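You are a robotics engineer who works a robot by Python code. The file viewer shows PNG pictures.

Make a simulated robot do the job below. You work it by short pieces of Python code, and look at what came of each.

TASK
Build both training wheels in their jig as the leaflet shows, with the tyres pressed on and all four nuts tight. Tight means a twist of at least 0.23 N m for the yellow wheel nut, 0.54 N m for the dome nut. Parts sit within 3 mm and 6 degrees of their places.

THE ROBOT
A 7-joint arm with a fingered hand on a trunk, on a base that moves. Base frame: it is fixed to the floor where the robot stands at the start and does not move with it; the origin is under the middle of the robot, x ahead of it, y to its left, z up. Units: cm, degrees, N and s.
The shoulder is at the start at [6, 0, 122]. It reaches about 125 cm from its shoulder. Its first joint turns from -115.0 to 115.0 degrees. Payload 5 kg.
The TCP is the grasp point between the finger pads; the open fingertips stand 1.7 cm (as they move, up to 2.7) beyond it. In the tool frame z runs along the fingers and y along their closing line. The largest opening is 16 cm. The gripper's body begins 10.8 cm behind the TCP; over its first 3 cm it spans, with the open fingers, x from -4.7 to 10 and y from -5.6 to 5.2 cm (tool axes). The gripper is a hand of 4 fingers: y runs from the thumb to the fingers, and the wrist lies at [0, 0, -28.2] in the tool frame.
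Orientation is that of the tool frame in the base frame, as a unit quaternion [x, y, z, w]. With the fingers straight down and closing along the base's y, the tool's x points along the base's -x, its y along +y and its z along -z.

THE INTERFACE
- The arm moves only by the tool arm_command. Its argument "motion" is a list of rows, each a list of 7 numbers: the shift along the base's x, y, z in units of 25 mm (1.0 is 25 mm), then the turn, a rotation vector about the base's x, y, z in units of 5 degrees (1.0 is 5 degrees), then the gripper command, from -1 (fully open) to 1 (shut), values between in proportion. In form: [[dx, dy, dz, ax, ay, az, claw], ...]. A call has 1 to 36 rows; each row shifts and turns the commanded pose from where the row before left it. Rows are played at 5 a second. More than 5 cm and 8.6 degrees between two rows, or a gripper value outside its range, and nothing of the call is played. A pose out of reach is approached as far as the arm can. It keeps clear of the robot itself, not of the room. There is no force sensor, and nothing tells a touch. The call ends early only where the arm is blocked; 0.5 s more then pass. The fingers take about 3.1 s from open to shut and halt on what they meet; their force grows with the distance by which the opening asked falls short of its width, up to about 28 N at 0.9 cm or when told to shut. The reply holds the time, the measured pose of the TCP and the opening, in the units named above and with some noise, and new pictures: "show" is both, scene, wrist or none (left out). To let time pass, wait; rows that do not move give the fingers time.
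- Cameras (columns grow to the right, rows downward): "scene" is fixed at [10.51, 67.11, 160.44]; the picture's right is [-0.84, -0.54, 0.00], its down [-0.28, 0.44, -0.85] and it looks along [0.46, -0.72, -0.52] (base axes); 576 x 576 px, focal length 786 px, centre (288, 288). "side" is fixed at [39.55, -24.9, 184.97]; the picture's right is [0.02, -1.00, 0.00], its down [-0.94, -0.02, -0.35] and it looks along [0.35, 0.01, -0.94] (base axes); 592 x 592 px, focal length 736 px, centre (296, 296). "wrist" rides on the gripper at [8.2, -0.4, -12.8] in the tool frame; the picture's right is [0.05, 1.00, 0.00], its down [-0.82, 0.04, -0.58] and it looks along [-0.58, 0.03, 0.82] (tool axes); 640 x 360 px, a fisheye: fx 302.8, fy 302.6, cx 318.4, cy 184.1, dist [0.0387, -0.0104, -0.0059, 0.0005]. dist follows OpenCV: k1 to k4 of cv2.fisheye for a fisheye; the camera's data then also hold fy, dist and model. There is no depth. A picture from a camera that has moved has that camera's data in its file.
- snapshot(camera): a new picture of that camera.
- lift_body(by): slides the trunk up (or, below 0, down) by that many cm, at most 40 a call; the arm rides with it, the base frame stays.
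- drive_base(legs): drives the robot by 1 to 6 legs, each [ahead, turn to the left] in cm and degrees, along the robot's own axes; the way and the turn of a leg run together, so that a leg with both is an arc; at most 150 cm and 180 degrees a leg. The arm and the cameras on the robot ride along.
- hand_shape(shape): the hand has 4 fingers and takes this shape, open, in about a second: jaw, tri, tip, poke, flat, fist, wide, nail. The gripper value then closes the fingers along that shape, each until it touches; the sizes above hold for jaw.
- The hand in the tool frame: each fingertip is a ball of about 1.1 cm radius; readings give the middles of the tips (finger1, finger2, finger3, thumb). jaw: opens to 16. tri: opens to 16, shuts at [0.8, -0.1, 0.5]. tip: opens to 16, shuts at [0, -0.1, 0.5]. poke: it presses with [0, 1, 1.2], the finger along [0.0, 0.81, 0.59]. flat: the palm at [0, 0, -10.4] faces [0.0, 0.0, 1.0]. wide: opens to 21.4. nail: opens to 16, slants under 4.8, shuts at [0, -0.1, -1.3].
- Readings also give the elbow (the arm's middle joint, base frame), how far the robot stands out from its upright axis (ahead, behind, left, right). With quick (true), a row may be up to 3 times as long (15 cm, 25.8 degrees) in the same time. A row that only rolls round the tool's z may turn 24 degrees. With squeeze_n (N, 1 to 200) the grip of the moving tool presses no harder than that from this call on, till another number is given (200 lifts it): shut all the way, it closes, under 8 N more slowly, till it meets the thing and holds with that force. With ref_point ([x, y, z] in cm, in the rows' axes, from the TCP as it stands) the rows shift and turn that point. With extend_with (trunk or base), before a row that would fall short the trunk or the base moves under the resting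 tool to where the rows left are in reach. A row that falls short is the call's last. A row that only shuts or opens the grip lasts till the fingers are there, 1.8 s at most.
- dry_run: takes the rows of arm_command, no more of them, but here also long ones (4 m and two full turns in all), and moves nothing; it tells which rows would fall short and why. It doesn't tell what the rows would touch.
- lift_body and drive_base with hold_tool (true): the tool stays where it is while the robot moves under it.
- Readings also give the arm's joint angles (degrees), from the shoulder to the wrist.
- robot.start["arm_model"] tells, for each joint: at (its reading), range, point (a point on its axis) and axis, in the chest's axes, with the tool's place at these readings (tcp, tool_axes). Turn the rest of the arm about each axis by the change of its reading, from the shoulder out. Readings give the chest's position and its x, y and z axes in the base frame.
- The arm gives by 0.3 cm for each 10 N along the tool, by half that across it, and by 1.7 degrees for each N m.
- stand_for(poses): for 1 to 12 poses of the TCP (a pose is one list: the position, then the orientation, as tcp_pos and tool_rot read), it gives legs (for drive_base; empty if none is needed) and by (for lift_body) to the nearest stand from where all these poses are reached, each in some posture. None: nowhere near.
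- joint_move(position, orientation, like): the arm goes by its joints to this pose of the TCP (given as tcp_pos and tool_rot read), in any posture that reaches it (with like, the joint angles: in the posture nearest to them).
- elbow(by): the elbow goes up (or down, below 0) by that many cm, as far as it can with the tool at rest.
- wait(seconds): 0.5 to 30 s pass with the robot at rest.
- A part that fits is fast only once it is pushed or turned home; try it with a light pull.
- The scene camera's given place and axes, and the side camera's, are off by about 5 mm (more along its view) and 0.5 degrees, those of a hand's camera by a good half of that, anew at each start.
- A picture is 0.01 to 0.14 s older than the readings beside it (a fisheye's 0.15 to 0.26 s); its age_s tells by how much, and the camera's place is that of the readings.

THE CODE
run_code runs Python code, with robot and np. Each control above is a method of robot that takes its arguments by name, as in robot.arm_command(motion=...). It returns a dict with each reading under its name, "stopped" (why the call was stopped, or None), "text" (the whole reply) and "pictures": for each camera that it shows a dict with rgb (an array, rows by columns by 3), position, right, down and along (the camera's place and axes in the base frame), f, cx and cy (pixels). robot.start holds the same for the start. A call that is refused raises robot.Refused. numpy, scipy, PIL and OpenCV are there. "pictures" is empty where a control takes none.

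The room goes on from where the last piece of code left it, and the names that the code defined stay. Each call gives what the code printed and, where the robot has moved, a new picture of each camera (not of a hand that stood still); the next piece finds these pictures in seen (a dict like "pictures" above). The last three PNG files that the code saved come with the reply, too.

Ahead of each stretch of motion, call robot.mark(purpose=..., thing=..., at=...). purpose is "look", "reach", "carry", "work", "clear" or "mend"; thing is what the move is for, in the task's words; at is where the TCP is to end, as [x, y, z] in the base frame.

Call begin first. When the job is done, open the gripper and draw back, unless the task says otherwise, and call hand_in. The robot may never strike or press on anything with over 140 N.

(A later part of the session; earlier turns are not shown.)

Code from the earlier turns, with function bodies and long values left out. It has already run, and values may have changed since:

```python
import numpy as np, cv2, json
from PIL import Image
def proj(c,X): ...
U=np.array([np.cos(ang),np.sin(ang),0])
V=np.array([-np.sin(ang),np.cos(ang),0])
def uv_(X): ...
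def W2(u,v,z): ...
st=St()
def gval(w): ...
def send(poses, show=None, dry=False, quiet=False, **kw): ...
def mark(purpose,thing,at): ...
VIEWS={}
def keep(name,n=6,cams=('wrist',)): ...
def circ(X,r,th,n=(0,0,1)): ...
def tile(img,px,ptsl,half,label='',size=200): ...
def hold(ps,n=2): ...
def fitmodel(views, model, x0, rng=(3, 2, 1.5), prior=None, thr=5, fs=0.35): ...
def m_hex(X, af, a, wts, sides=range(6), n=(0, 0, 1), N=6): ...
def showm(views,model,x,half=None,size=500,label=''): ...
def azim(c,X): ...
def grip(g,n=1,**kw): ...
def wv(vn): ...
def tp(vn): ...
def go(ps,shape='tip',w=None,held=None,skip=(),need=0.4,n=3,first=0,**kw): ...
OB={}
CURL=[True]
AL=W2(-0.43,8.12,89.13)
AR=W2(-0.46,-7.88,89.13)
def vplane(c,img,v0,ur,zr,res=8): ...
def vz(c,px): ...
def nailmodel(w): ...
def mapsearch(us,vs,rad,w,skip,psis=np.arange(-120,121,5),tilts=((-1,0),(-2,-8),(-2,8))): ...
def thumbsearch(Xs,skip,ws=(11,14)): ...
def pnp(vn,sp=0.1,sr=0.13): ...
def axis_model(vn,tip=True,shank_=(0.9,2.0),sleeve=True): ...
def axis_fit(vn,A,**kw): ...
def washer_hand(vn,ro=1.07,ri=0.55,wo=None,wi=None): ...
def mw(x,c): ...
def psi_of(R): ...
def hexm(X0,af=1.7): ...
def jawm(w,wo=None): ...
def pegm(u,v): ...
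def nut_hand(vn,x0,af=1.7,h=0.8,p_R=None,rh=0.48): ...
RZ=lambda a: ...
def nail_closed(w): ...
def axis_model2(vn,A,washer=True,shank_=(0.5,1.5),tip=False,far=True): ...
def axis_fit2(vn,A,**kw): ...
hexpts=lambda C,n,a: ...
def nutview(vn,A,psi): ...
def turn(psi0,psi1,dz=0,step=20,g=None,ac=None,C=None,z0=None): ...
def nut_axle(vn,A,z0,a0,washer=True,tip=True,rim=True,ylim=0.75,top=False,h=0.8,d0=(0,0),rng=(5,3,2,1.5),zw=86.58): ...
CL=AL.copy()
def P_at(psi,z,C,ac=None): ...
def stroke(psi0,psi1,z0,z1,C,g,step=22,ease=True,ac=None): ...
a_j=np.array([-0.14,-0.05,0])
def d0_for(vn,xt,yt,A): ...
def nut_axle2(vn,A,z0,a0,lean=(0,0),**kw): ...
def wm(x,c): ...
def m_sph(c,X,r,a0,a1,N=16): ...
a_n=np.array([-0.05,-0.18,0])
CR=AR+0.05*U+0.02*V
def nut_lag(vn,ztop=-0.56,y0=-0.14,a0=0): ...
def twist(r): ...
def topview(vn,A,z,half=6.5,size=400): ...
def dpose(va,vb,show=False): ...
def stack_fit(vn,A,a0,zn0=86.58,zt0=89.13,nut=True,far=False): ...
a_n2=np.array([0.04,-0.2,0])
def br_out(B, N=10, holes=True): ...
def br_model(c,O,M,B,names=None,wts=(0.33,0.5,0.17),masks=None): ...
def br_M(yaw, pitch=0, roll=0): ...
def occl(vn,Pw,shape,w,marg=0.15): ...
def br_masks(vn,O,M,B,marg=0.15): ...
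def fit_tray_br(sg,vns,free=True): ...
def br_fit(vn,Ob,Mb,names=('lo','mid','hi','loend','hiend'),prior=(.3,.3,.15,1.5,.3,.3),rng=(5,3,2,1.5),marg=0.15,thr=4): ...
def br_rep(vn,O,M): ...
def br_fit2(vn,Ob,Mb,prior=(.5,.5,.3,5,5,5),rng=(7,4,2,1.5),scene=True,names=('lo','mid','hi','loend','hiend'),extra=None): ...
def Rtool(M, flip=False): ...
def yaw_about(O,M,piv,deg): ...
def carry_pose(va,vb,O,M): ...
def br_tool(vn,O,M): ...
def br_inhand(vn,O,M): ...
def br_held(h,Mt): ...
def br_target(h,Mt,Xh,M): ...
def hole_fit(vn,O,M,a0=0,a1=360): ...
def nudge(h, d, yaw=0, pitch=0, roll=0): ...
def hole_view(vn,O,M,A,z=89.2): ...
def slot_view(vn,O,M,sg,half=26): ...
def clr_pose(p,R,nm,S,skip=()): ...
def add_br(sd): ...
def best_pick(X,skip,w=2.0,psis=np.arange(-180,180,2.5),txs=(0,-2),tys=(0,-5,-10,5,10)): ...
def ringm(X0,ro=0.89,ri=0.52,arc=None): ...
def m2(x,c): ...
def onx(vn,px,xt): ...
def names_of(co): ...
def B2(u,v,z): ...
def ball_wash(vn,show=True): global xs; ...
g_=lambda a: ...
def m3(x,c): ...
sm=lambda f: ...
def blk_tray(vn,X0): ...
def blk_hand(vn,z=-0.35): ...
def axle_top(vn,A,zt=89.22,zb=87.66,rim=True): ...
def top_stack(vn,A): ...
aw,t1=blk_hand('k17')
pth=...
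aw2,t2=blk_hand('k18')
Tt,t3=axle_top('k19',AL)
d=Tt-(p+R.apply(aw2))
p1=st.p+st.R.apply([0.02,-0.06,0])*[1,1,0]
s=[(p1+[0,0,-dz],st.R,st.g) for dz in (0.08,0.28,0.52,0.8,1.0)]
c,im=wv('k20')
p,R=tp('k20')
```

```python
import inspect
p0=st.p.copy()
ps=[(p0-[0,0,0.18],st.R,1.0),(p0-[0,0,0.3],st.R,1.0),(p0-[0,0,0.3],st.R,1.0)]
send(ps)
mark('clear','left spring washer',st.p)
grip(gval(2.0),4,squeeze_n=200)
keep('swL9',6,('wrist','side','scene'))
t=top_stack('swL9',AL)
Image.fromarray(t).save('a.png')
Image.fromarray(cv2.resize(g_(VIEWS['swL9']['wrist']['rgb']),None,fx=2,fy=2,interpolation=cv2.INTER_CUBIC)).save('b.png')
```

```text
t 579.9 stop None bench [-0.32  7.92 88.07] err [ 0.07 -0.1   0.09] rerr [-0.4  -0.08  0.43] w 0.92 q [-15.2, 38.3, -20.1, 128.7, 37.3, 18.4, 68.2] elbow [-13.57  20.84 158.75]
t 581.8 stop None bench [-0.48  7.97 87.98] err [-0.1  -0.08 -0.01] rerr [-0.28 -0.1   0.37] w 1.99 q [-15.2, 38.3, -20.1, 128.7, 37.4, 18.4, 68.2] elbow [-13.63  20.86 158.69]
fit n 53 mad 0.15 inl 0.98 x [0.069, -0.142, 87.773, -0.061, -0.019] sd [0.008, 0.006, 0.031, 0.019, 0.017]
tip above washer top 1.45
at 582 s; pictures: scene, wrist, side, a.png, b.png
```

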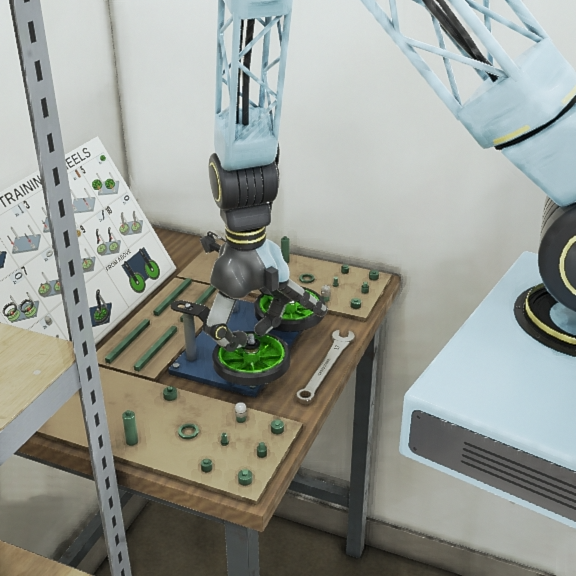

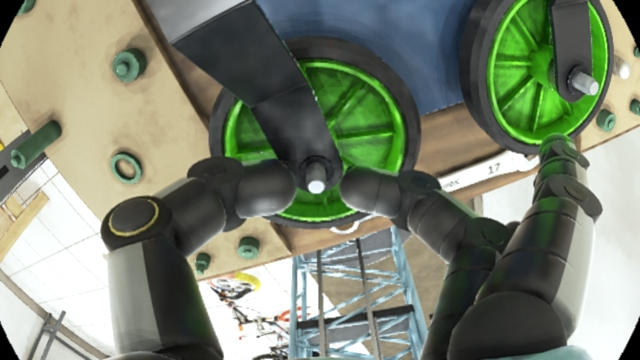

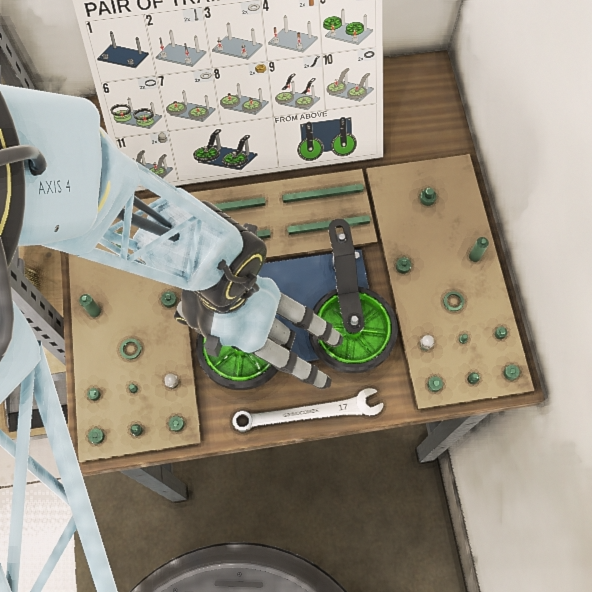

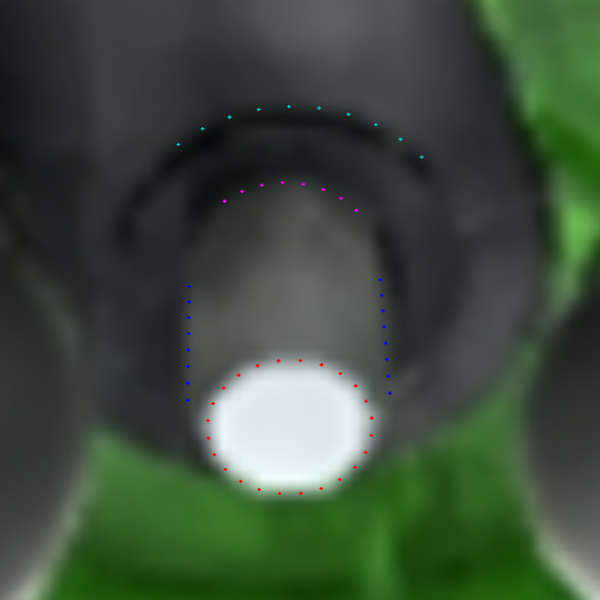

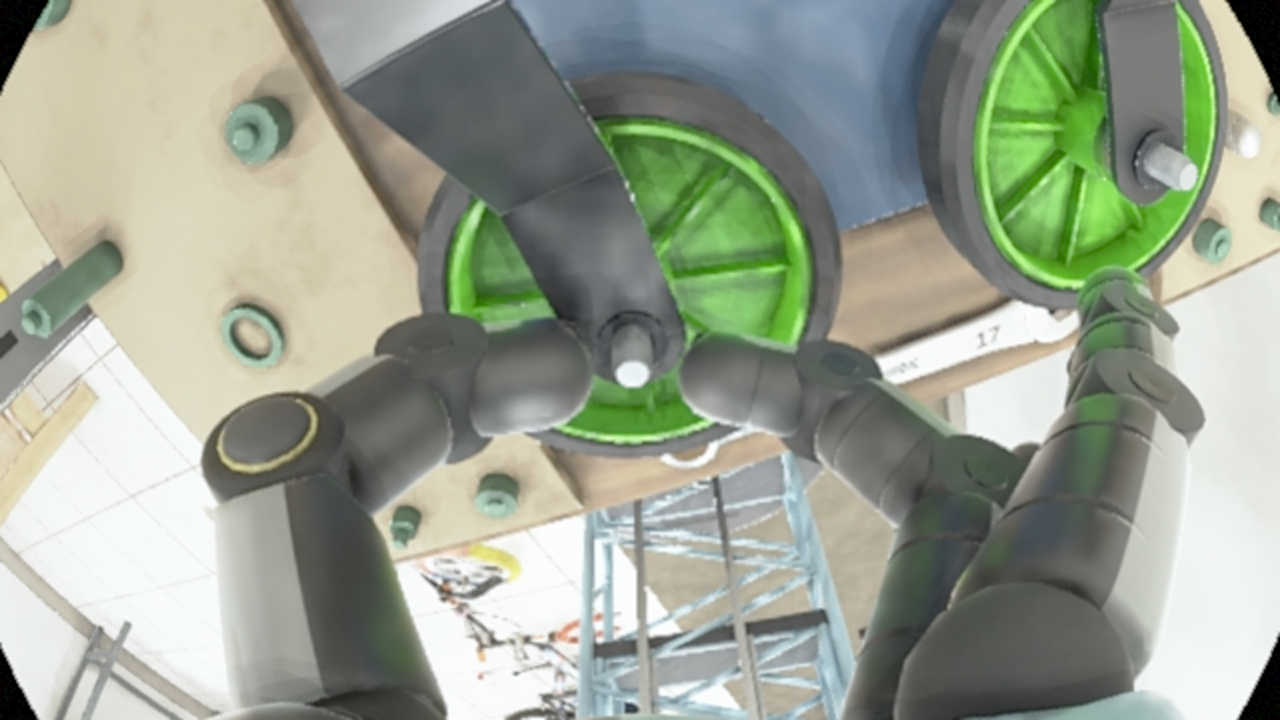

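```python
print(len(VIEWS),list(VIEWS.keys()))
print(OB['domeL'],OB['domeR'],OB['wrench'])
def best_views(X,top=12):
    out=[]
    for vn,d in VIEWS.items():
        if 'wrist' not in d: continue
        try:
            c,im=wv(vn); q=proj(c,X)
            if not(20<q[0]<620 and 15<q[1]<345): continue
            if np.hypot(q[0]-318,q[1]-184)>310: continue
            sh=d['r']['shape']; 
            sh_='nail' if sh=='nail' else ('jaw' if sh in('jaw','wide') else 'tip')
            oc=occl(vn,X[None]+np.array([[0,0,0],[0,0,.8],[0,0,-.8]]),sh_,max(d['r']['width'],0.1),marg=0.8)
            if oc.any(): continue
            dv=X-c['pos']; D=np.linalg.norm(dv)
            out.append((round(D,1),vn,round(np.degrees(np.arcsin(-dv[2]/D))),round(azim(c,X))))
        except Exception as e: pass
    return sorted(out)[:top]
DL=W2(-3.5,18.68,83.2); DR=W2(-3.5,-18.43,83.2)
bl=best_views(DL,40); br=best_views(DR,40); print(bl); print(br)
```

```text
235 ['start', 'h1', 'h2', 'b1', 'b2', 'b3', 'b4', 'b5', 'b6', 'l1', 'l2', 'l3', 'l4', 'n0', 'n1', 'n2', 'n3', 'n4', 'n5', 'n6', 'n7', 'n8', 'n9', 'n10', 'r1', 'r2', 'r3', 'r4', 'r5', 'r6', 'r7', 's1', 's2', 's3', 's4', 's5', 's6', 's7', 's8', 's9', 's10', 's11', 'w1', 'w2', 'w3', 'w4', 'w5', 'w6', 'w7', 'w8', 'w9', 'w10', 'w11', 't1', 't2', 't3', 't4', 't5', 't6', 't7', 't8', 't9', 'u1', 'u2', 'u3', 'u4', 'u5', 'u6', 'u7', 'v1', 'v2', 'v3', 'v4', 'v5', 'v6', 'v7', 'v8', 'v9', 'v10', 'v11', 'v12', 'x1', 'x2', 'x3', 'x4', 'x5', 'x6', 'x7', 'x8', 'y1', 'y2', 'y3', 'y4', 'y5', 'y6', 'y7', 'y8', 'y9', 'y10', 'y11', 'y12', 'y13', 'y14', 'y15', 'y16', 'y17', 'y18', 'y19', 'y20', 'y21', 'z1', 'z2', 'z3', 'z4', 'z5', 'z6', 'z7', 'z8', 'z9', 'z10', 'a1', 'a2', 'a3', 'a4', 'a5', 'a6', 'a7', 'a8', 'a9', 'a10', 'a11', 'a12', 'a13', 'a14', 'a15',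 'a16', 'a17_0', 'a17_1', 'a17_2', 'a17_3', 'a17_4', 'a17_5', 'a18', 'a19', 'a20_0', 'a20_1', 'a20_2', 'a20_3', 'a20_4', 'a20_5', 'a20_6', 'a20_7', 'a20_8', 'a20_9', 'a21', 'a22', 'a23_0', 'a23_1', 'a23_2', 'a23_3', 'a23_4', 'a24_0', 'a24_1', 'a24_2', 'a24_3', 'a24_4', 'a24_5', 'a24_6', 'a24_7', 'a25', 'Ln5', 'Ln6', 'Ln7', 'Ln8', 'Ln9', 'Ln10_0', 'Ln10_1', 'Ln10_2', 'Ln10_3', 'Ln10_4', 'Ln11', 'Ln12', 'Ln13', 'Ln14', 'Ln15_0', 'Ln15_1', 'Ln15_2', 'Ln16', 'Ln17', 'b0', 'br1', 'br2', 'br3', 'br4', 'br5', 'br6', 'br7', 'br8', 'br9', 'br10', 'br11', 'br12', 'bR1', 'bR2', 'bR3', 'bR4', 'bR5', 'bR6', 'bR7', 'bR8', 'bR9', 'bR10', 'k1', 'k2', 'k2b', 'k3', 'k4', 'k5', 'k5b', 'k6', 'k7', 'k8', 'k9', 'k10', 'k11', 'k12', 'k13', 'k14', 'k15', 'k16', 'k17', 'k18', 'k19', 'k20', 'swL9']
('c', array([-3.5 , 18.68, 84.1 ]), 1.0, np.float64(0.0)) ('c', array([ -3.5 , -18.43,  84.1 ]), 1.0, np.float64(0.0)) ('b', array([-12.5, -12.5,  70. ]), array([-7.5, 11. , 81.3]))
[(np.float64(11.6), 'n4', 65, -78), (np.float64(11.6), 'n5', 65, -79), (np.float64(11.7), 'n3', 65, -78), (np.float64(12.2), 'n2', 67, -77), (np.float64(13.2), 's8', 68, -162), (np.float64(15.2), 'n6', 71, -80), (np.float64(18.1), 'x8', 56, -133), (np.float64(18.7), 'Ln10_3', 63, -122), (np.float64(19.1), 'x7', 59, -133), (np.float64(19.5), 'Ln10_2', 58, -121), (np.float64(19.6), 'br2', 47, -13), (np.float64(19.7), 'z6', 63, -25), (np.float64(19.8), 'br11', 58, -99), (np.float64(19.8), 'br12', 58, -99), (np.float64(20.1), 'x6', 60, -133), (np.float64(20.2), 'x5', 60, -132), (np.float64(20.5), 'z5', 64, -25), (np.float64(20.9), 'br10', 59, -100), (np.float64(21.0), 'Ln17', 51, -113), (np.float64(21.0), 'b0', 51, -113), (np.float64(21.8), 'br9', 61, -100), (np.float64(22.1), 'Ln9', 48, -108), (np.float64(22.1), 'z7', 52, -35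), (np.float64(22.2), 'br1', 53, -12), (np.float64(22.2), 'br8', 61, -98), (np.float64(22.3), 'Ln15_1', 47, -106), (np.float64(22.3), 'br3', 53, -13), (np.float64(22.3), 'br4', 53, -13), (np.float64(22.9), 'n10', 34, -85), (np.float64(23.3), 'l3', 46, -104), (np.float64(24.5), 'l2', 49, -104), (np.float64(25.4), 'Ln5', 40, -66), (np.float64(25.8), 'y20', 41, -67), (np.float64(26.0), 'y19', 41, -67), (np.float64(26.9), 'y18', 42, -76), (np.float64(27.0), 'y17', 43, -76), (np.float64(27.4), 'l4', 64, -93), (np.float64(27.4), 'n0', 64, -93), (np.float64(27.4), 'y16', 43, -75), (np.float64(27.5), 'y15', 44, -76)]
[(np.float64(10.9), 'k11', 71, 172), (np.float64(12.2), 'k4', 74, 120), (np.float64(13.9), 'k9', 81, 113), (np.float64(14.2), 'k2', 75, 126), (np.float64(14.2), 'k2b', 75, 126), (np.float64(15.2), 'k5', 70, 166), (np.float64(15.2), 'k5b', 70, 166), (np.float64(17.8), 'bR2', 39, 26), (np.float64(18.0), 'bR3', 40, 26), (np.float64(18.2), 'a24_2', 65, 23), (np.float64(18.3), 'a17_1', 66, 23), (np.float64(18.7), 'a20_4', 60, 26), (np.float64(18.7), 'a24_1', 62, 24), (np.float64(18.7), 'bR1', 44, 25), (np.float64(19.1), 'a17_0', 61, 25), (np.float64(19.1), 'a24_0', 60, 27), (np.float64(19.3), 'a23_4', 58, 27), (np.float64(19.3), 'b6', 62, 124), (np.float64(19.4), 'a9', 64, 125), (np.float64(19.7), 'a15', 57, 28), (np.float64(19.9), 'a16', 57, 28), (np.float64(20.0), 'a20_3', 55, 30), (np.float64(20.0), 'a3', 32, -5), (np.float64(20.0), 'bR10', 57, 100), (np.float64(20.0), 'bR9', 57, 100), (np.float64(20.1), 'a2', 33, -5), (np.float64(20.1), 'b5', 63, 124), (np.float64(20.6), 'bR8', 58, 99), (np.float64(20.9), 'bR7', 59, 100), (np.float64(21.1), 'bR4', 61, 102), (np.float64(21.4), 'b4', 63, 121), (np.float64(21.6), 'bR6', 60, 99), (np.float64(21.7), 'a4', 40, -5), (np.float64(21.7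), 'bR5', 60, 100), (np.float64(21.9), 'a1', 41, -5), (np.float64(22.0), 'a20_1', 48, 39), (np.float64(22.5), 'a23_2', 48, 41), (np.float64(25.3), 'a22', 41, 66), (np.float64(25.5), 'a6', 50, 49), (np.float64(25.6), 'a5', 51, 49)]
at 582 s; pictures: none, as the robot has not moved
```

```python
def crops(names,X,hcm=2.0,size=330,ptsf=None):
    ts=[]
    for vn in names:
        c,im=wv(vn); D=np.linalg.norm(X-c['pos'])
        ts.append(tile(im,proj(c,X),ptsf(c) if ptsf else [],hcm*303/D,vn,size))
    while len(ts)%4: ts.append(np.zeros_like(ts[0]))
    return np.vstack([np.hstack(ts[i:i+4]) for i in range(0,len(ts),4)])
Image.fromarray(crops(['n4','n2','s8','n6','x8','br2','br11','Ln17','n10','l3','Ln5','z7'],DL)).save('a.png')
Image.fromarray(crops(['k11','k4','k9','k2','k5','bR2','bR3','bR1','a3','a2','a4','a22'],DR)).save('b.png')
```

```text
at 582 s; pictures: a.png, b.png
```

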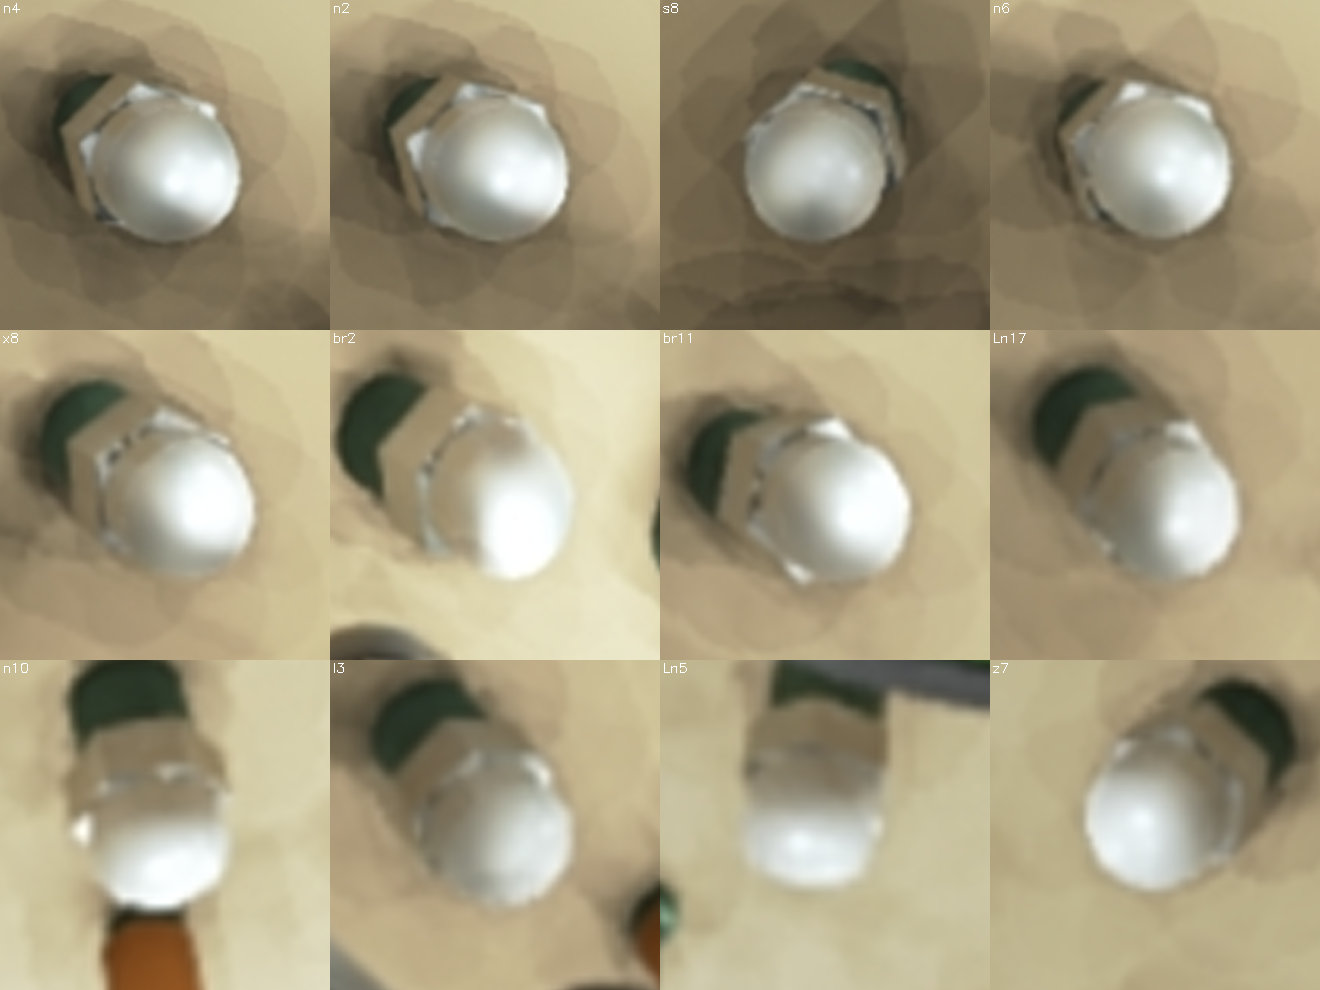

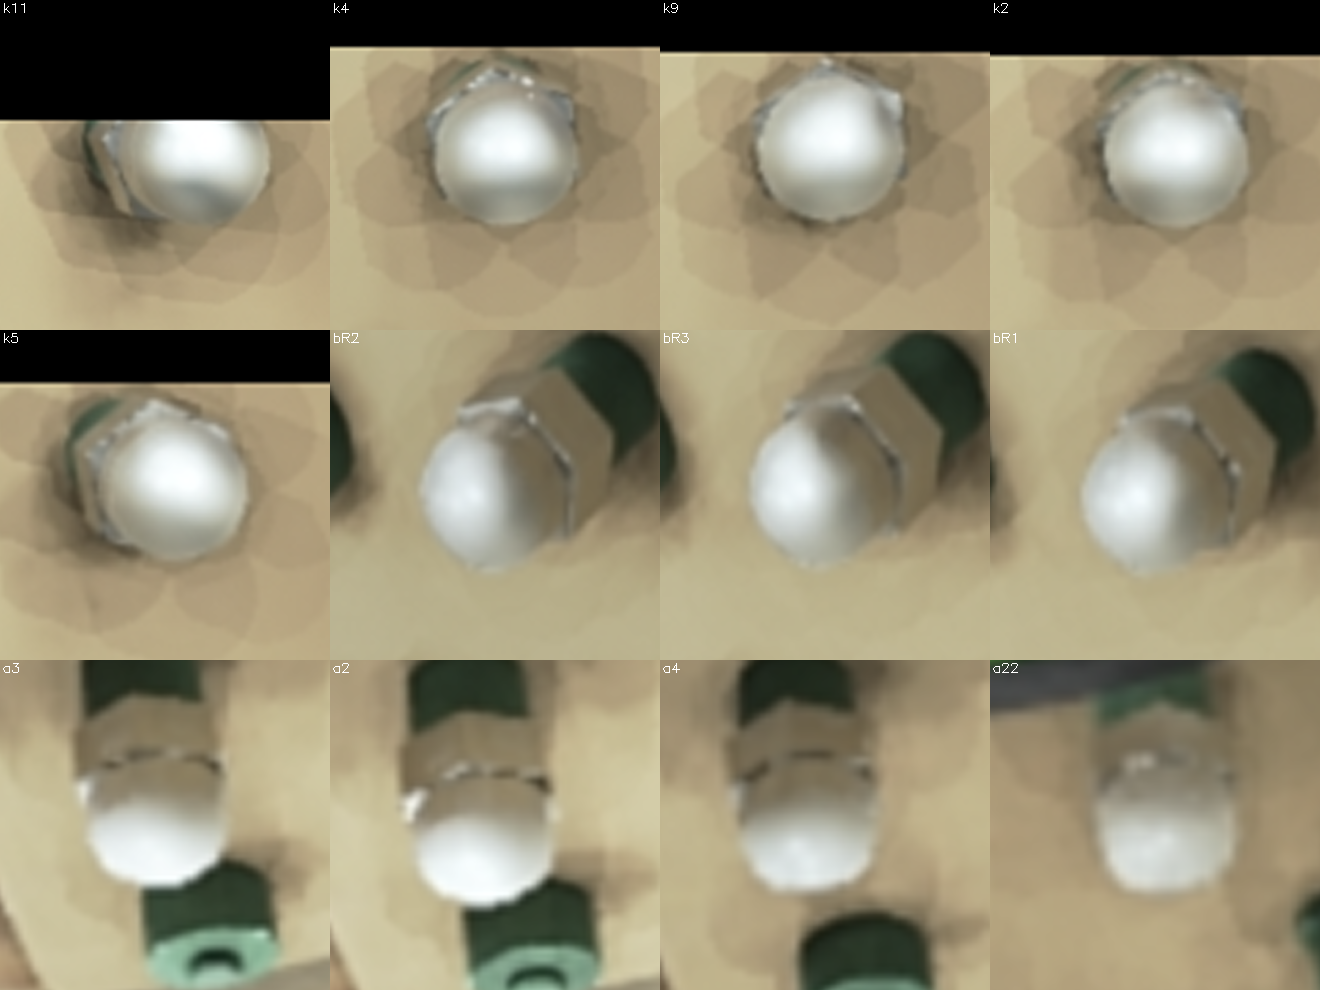

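```python
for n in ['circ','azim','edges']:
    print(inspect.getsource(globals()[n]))
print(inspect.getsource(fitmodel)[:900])
def dome_pts(c,C,zb,a,h=0.8,zc=1.0,r=0.8):
    # C: base xy
    P0=C*[1,1,0]
    hx=lambda z:np.vstack([np.linspace(*circ(P0+[0,0,z],1.7/np.sqrt(3),np.radians(np.array([a+60*i,a+60*i+60]))),5) for i in range(6)])
    return [proj(c,hx(zb)),proj(c,hx(zb+h)),proj(c,m_sph(c,P0+[0,0,zb+zc],r,0,360,30)[0])]
Image.fromarray(crops(['n4','n2','s8','n6','x8','br2','br11','Ln17','n10','l3','Ln5','z7'],DL,ptsf=lambda c:dome_pts(c,DL,82.3,0))).save('a.png')
Image.fromarray(crops(['k11','k4','k9','k2','k5','bR2','bR3','bR1','a3','a2','a4','a22'],DR,ptsf=lambda c:dome_pts(c,DR,82.3,0))).save('b.png')
```

```text
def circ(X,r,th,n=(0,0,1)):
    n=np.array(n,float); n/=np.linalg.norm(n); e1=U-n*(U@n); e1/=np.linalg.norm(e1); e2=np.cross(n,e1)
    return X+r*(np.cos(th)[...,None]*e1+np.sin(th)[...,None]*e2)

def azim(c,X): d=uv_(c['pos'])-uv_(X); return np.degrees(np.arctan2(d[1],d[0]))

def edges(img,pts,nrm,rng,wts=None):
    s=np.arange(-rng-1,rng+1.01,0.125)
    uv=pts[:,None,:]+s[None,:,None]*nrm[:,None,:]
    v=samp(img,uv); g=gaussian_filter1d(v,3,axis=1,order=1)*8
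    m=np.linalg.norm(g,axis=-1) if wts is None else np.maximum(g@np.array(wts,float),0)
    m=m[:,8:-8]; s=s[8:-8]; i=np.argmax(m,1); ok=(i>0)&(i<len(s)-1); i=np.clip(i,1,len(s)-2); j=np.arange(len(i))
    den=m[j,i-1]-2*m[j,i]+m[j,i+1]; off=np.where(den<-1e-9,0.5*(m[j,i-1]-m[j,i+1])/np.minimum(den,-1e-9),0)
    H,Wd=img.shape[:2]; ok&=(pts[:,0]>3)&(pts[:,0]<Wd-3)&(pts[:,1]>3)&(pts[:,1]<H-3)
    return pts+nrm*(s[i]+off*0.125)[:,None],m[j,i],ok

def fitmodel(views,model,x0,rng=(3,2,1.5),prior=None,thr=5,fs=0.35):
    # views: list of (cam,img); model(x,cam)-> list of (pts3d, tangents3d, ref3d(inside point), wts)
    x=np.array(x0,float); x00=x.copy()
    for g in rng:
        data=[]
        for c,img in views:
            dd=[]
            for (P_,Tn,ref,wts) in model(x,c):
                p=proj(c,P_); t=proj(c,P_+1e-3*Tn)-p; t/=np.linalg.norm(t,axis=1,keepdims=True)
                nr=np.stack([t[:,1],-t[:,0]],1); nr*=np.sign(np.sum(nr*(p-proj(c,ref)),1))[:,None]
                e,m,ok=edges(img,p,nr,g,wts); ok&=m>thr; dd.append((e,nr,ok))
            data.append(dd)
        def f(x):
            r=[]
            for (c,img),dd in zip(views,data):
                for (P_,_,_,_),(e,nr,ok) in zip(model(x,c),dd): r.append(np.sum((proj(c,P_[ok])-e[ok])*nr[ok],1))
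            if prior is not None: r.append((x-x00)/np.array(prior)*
at 582 s; pictures: a.png, b.png
```

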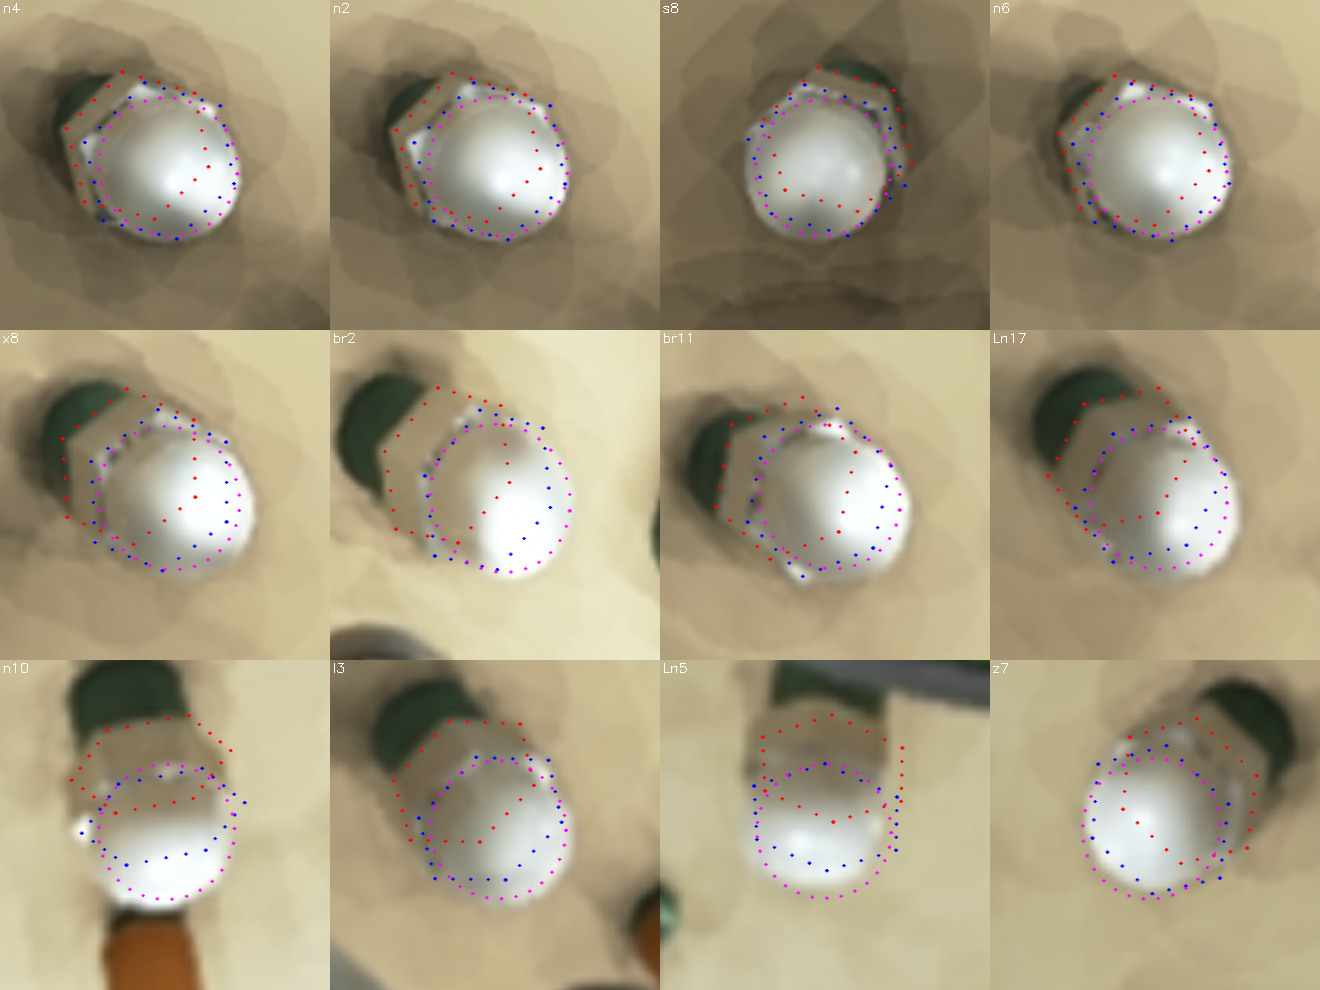

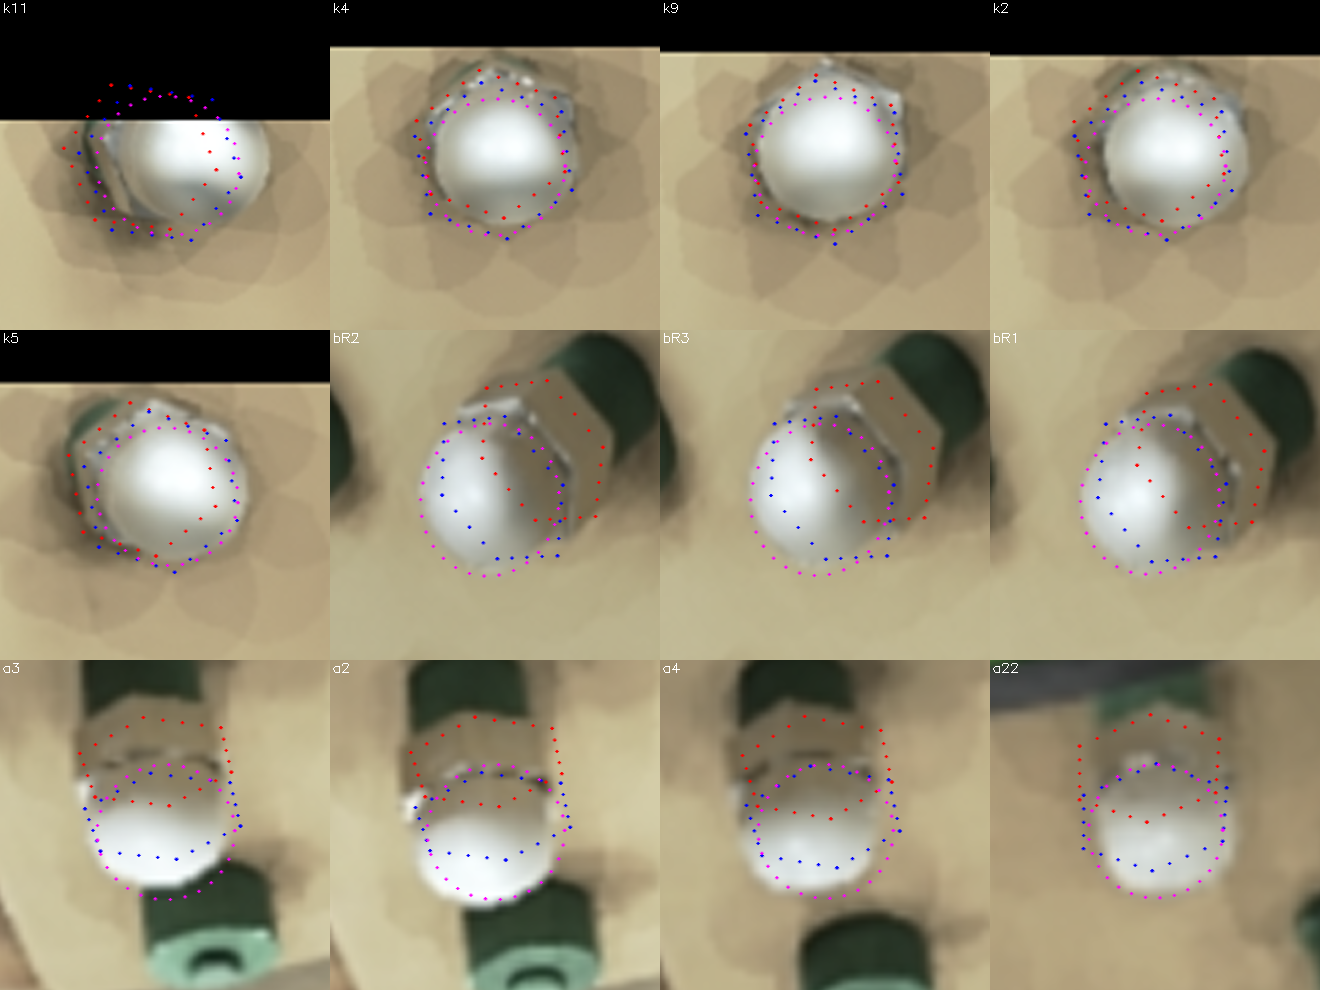

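```python
print('a_j',a_j,'a_n',a_n,'a_n2',a_n2,'CL',uv_(CL),'CR',uv_(CR),'AL',uv_(AL),'AR',uv_(AR))
RG=W2(-10.33,9.46,81.2); OE=W2(-10,-10.5,81.0); MD=W2(-10.2,-0.5,81.0)
for X in (RG,OE,MD): print(best_views(X,14))
names=[b[1] for b in best_views(RG,12)]
Image.fromarray(crops(names,RG,2.6)).save('a.png')
names=[b[1] for b in best_views(OE,8)]
im1=crops(names,OE,3.2)
names=[b[1] for b in best_views(MD,4)]
Image.fromarray(np.vstack([im1,crops(names,MD,4)])).save('b.png')
```

```text
a_j [-0.14 -0.05  0.  ] a_n [-0.05 -0.18  0.  ] a_n2 [ 0.04 -0.2   0.  ] CL [-0.43  8.12 89.13] CR [-0.41 -7.86 89.13] AL [-0.43  8.12 89.13] AR [-0.46 -7.88 89.13]
[(np.float64(19.2), 's11', 55, -57), (np.float64(19.4), 'Ln8', 71, -66), (np.float64(19.7), 'Ln15_0', 69, -62), (np.float64(19.7), 'n10', 49, -49), (np.float64(19.9), 'Ln6', 70, 48), (np.float64(20.0), 'Ln13', 66, -60), (np.float64(20.1), 'Ln14', 66, -61), (np.float64(20.1), 'l3', 69, -65), (np.float64(20.2), 'y12', 38, 107), (np.float64(20.6), 'Ln7', 64, -60), (np.float64(21.0), 'y11', 42, 107), (np.float64(21.3), 'y10', 43, 107), (np.float64(21.5), 'y3', 42, 111), (np.float64(21.6), 'y13', 43, 107)]
[(np.float64(16.1), 'r7', 68, -43), (np.float64(19.4), 'a21', 71, -43), (np.float64(19.4), 'u7', 62, 68), (np.float64(19.5), 'w11', 63, 68), (np.float64(19.6), 'u5', 62, 68), (np.float64(19.7), 'a20_9', 72, -43), (np.float64(19.9), 'u6', 63, 68), (np.float64(20.6), 'a17_5', 66, -41), (np.float64(20.6), 'a18', 66, -40), (np.float64(20.6), 'a20_8', 65, -39), (np.float64(20.7), 'u4', 64, 68), (np.float64(20.7), 'v12', 63, 68), (np.float64(20.8), 'a25', 62, -36), (np.float64(21.2), 'a24_7', 63, -35)]
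[(np.float64(20.9), 'x8', 56, 90), (np.float64(21.1), 'r7', 45, -72), (np.float64(21.4), 'Ln10_2', 61, 82), (np.float64(22.0), 'b6', 61, -81), (np.float64(22.0), 's7', 45, -72), (np.float64(22.0), 'x7', 57, 91), (np.float64(22.4), 'Ln10_3', 57, 80), (np.float64(22.6), 't9', 49, 75), (np.float64(22.7), 'a9', 60, -80), (np.float64(22.7), 't6', 50, 76), (np.float64(22.8), 'b5', 62, -81), (np.float64(22.8), 't7', 50, 75), (np.float64(22.8), 'x5', 59, 91), (np.float64(22.8), 'x6', 59, 91)]
at 582 s; pictures: a.png, b.png
```

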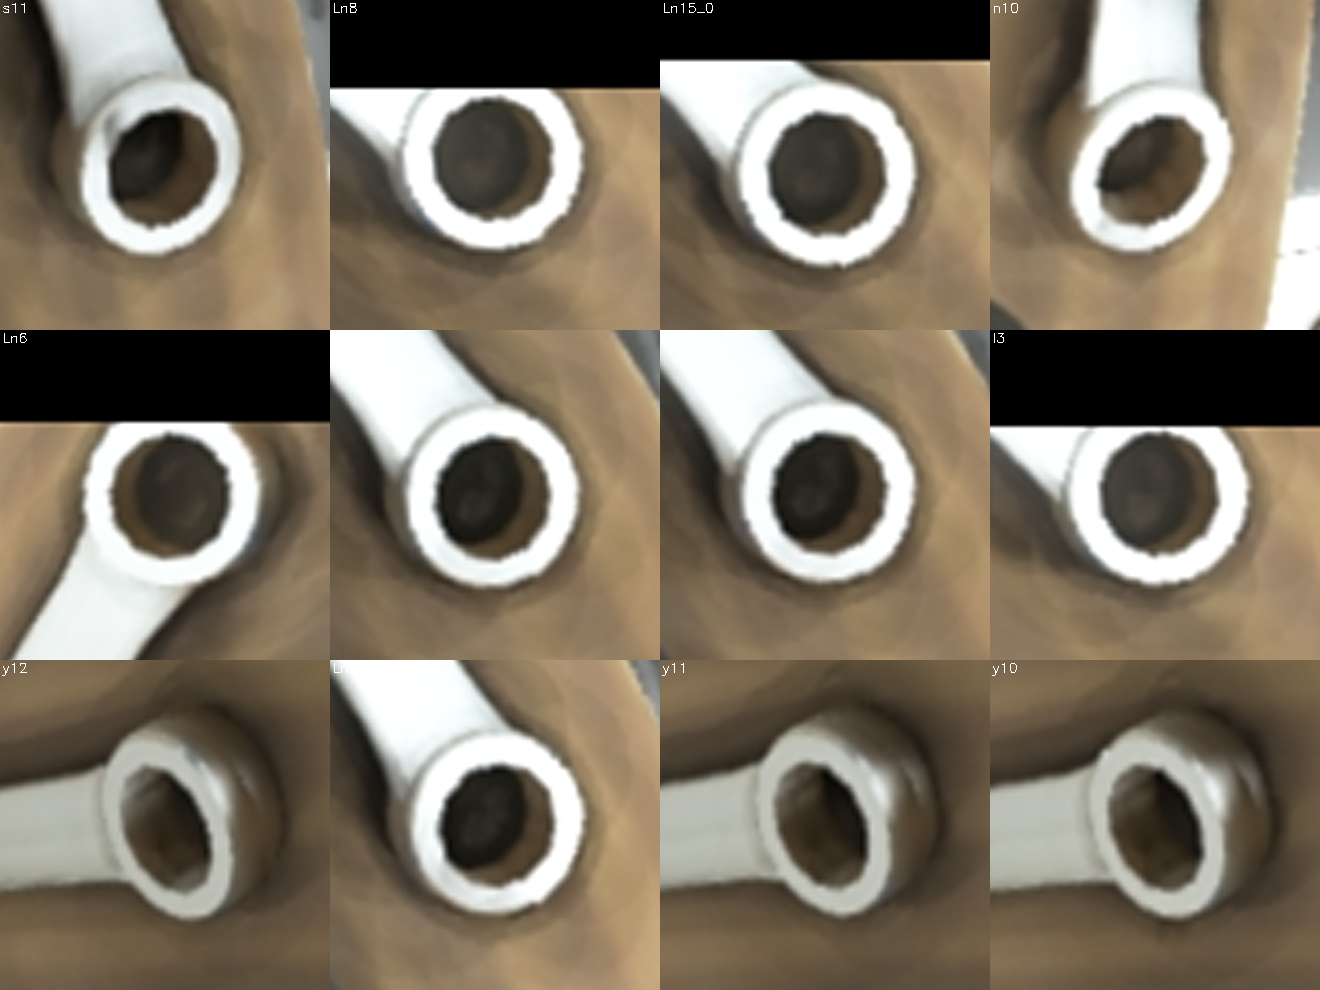

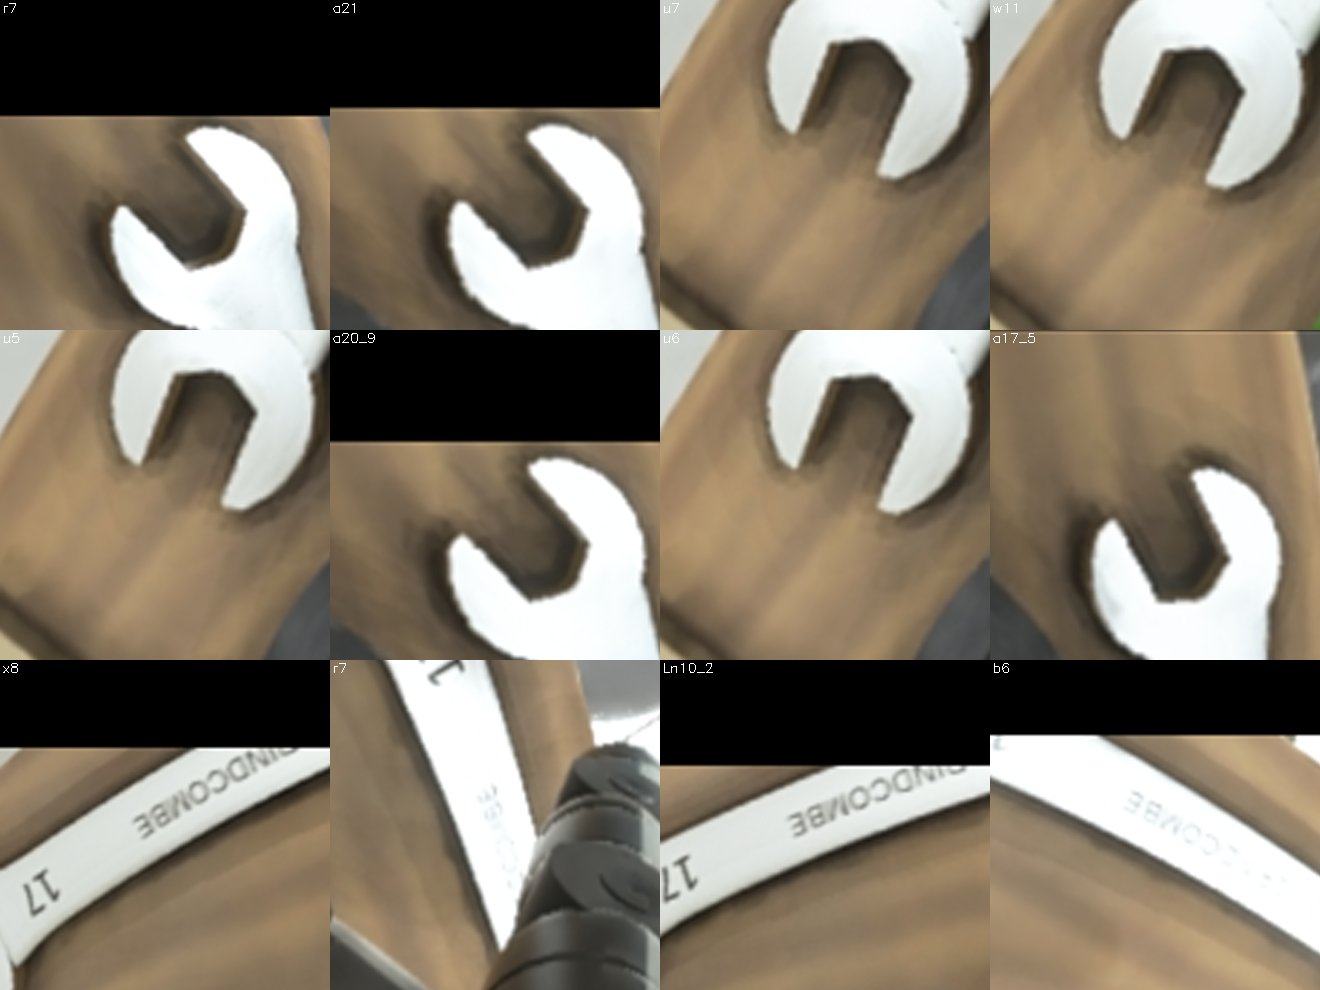

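```python
def m_dome(c,P0,zb,a,zc=1.0,r=0.8,h=0.8,hexw=(-1,0,0),dw=None,bottom=True,span=80,n=(0,0,1)):
    n=np.array(n,float); n/=np.linalg.norm(n)
    B=P0*[1,1,0]+[0,0,zb]; az=azim(c,B); out=[]
    if bottom:
        sides=[i for i in range(6) if abs((a+60*i+30-az+180)%360-180)<50]
        out.append(m_hex(B,1.7,a,hexw,sides=sides,N=5,n=n))
    S=B+n*zc; q=proj(c,S+n*0.5)-proj(c,S); th0=np.degrees(np.arctan2(q[1],q[0]))
    P_,T_,C_,_=m_sph(c,S,r,th0-span,th0+span,18); out.append((P_,T_,C_,dw))
    return out
for nm_,X,names in (('L',DL,['n4','n2','s8','x8','br2','br11','Ln17','n10']),('R',DR,['k5','bR2','bR3','bR1','a3','a2','a4','k4'])):
    ts=[]
    for vn in names:
        c,im=wv(vn); d=X-c['pos']; d/=np.linalg.norm(d); e1=np.cross(d,[0,0,1]); e1/=np.linalg.norm(e1); e2=np.cross(e1,d)
        def m(x,c):
            P_=X*[1,1,0]+[0,0,82.25]+x[0]*e1+x[1]*e2
            return m_dome(c,P_,P_[2],x[2],x[3],x[4],hexw=(-1,-0.3,0),dw=(0,0,-1))
        print(vn,end=' '); x=fitmodel([(c,im)],m,[0,0,0,1.0,0.8],prior=[.5,.5,15,.3,.1],rng=(5,3,2,1.5),thr=3)
        ts+=showm([(c,im)],m,x,size=330,label=vn)
    Image.fromarray(np.vstack([np.hstack(ts[:4]),np.hstack(ts[4:])])).save('a.png' if nm_=='L' else 'b.png')
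```

```text
n4 Traceback (most recent call last):
  File "code298", line 17, in <module>
    print(vn,end=' '); x=fitmodel([(c,im)],m,[0,0,0,1.0,0.8],prior=[.5,.5,15,.3,.1],rng=(5,3,2,1.5),thr=3)
                         ~~~~~~~~^^^^^^^^^^^^^^^^^^^^^^^^^^^^^^^^^^^^^^^^^^^^^^^^^^^^^^^^^^^^^^^^^^^^^^^^^
  File "code14", line 28, in fitmodel
    s=least_squares(f,x,loss='cauchy',f_scale=fs); x=s.x
  File "code14", line 25, in f
    for (P_,_,_,_),(e,nr,ok) in zip(model(x,c),dd): r.append(np.sum((proj(c,P_[ok])-e[ok])*nr[ok],1))
                                                                            ~~^^^^
IndexError: boolean index did not match indexed array along axis 0; size of axis is 5 but size of corresponding boolean axis is 10
at 582 s; pictures: none, as the robot has not moved
```

```python
def m_dome(c,B,a,sides,zc=1.0,r=0.8,hexw=(-1,-0.3,0),dw=(0,0,-1),span=80,n=(0,0,1)):
    n=np.array(n,float); n/=np.linalg.norm(n); out=[]
    if len(sides): out.append(m_hex(B,1.7,a,hexw,sides=sides,N=5,n=n))
    S=B+n*zc; q=proj(c,S+n*0.5)-proj(c,S); th0=np.degrees(np.arctan2(q[1],q[0]))
    P_,T_,C_,_=m_sph(c,S,r,th0-span,th0+span,18); out.append((P_,T_,C_,dw))
    return out
def vis_sides(c,X,a,lim=50): az=azim(c,X); return [i for i in range(6) if abs((a+60*i+30-az+180)%360-180)<lim]
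RES={}
for nm_,X,names in (('L',DL,['n4','n2','s8','x8','br2','br11','Ln17','n10']),('R',DR,['k5','bR2','bR3','bR1','a3','a2','a4','k4'])):
    ts=[]
    for vn in names:
        c,im=wv(vn); d=X-c['pos']; d/=np.linalg.norm(d); e1=np.cross(d,[0,0,1]); e1/=np.linalg.norm(e1); e2=np.cross(e1,d); sd_=vis_sides(c,X,0)
        def m(x,c): return m_dome(c,X*[1,1,0]+[0,0,82.25]+x[0]*e1+x[1]*e2,x[2],sd_,x[3],x[4])
        print(vn,end=' '); x=fitmodel([(c,im)],m,[0,0,0,1.0,0.8],prior=[.5,.5,15,.3,.1],rng=(5,3,2,1.5),thr=3)
        RES[nm_,vn]=(c['pos'],X*[1,1,0]+[0,0,82.25]+x[0]*e1+x[1]*e2,x)
        ts+=showm([(c,im)],m,x,size=330,label=vn)
    Image.fromarray(np.vstack([np.hstack(ts[:4]),np.hstack(ts[4:])])).save('a.png' if nm_=='L' else 'b.png')
for s_ in 'LR':
    A_=np.zeros((3,3));b_=np.zeros(3)
    for (k,vn),(o,P_,x) in RES.items():
        if k!=s_: continue
        d=(P_-o)/np.linalg.norm(P_-o); M=np.eye(3)-np.outer(d,d); A_+=M; b_+=M@o
    print(s_,uv_(np.linalg.solve(A_,b_)))
```

```text
n4 fit n 28 mad 0.10 inl 1.00 x [0.044, -0.041, 0.19, 1.21, 0.814] sd [0.006, 0.006, 1.426, 0.04, 0.013]
n2 fit n 28 mad 0.10 inl 1.00 x [0.046, -0.056, -0.274, 1.195, 0.815] sd [0.006, 0.007, 1.559, 0.042, 0.014]
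s8 fit n 28 mad 0.14 inl 1.00 x [0.062, 0.042, -0.0, 1.148, 0.823] sd [0.007, 0.008, 1.901, 0.053, 0.017]
x8 fit n 26 mad 0.08 inl 1.00 x [-0.026, 0.083, 0.042, 1.217, 0.795] sd [0.008, 0.009, 2.362, 0.043, 0.018]
br2 fit n 26 mad 0.15 inl 0.96 x [0.02, -0.048, 0.488, 1.125, 0.835] sd [0.012, 0.01, 3.178, 0.056, 0.029]
br11 fit n 22 mad 0.11 inl 0.95 x [0.087, 0.054, 1.577, 1.182, 0.807] sd [0.012, 0.012, 3.597, 0.062, 0.026]
Ln17 fit n 26 mad 0.12 inl 0.96 x [-0.005, 0.078, 1.549, 1.196, 0.798] sd [0.013, 0.012, 3.602, 0.048, 0.024]
n10 fit n 23 mad 0.13 inl 1.00 x [0.122, -0.007, -3.441, 1.109, 0.848] sd [0.015, 0.021, 9.265, 0.051, 0.029]
k5 fit n 28 mad 0.16 inl 0.96 x [-0.12, -0.022, -1.461, 1.164, 0.817] sd [0.009, 0.009, 2.463, 0.077, 0.023]
bR2 fit n 21 mad 0.17 inl 0.76 x [0.02, -0.165, -0.458, 0.957, 0.912] sd [0.018, 0.01, 3.887, 0.042, 0.027]
bR3 fit n 21 mad 0.20 inl 0.81 x [0.046, -0.176, 0.96, 1.075, 0.881] sd [0.011, 0.01, 3.704, 0.045, 0.02]
bR1 fit n 21 mad 0.25 inl 0.76 x [-0.023, -0.138, 0.499, 1.05, 0.866] sd [0.018, 0.01, 3.66, 0.08, 0.043]
a3 fit n 27 mad 0.10 inl 1.00 x [0.067, -0.26, 3.605, 1.113, 0.85] sd [0.01, 0.011, 4.71, 0.032, 0.018]
a2 fit n 27 mad 0.13 inl 0.93 x [0.143, -0.064, 0.199, 1.156, 0.833] sd [0.012, 0.011, 4.125, 0.039, 0.023]
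a4 fit n 27 mad 0.17 inl 0.93 x [0.198, -0.181, 1.089, 1.093, 0.841] sd [0.013, 0.013, 4.399, 0.044, 0.022]
k4 fit n 23 mad 0.11 inl 0.91 x [-0.147, -0.025, -2.479, 0.673, 0.85] sd [0.007, 0.011, 2.252, 0.075, 0.018]
L [-3.44 18.69 82.26]
R [ -3.39 -18.34  82.13]
at 582 s; pictures: a.png, b.png
```

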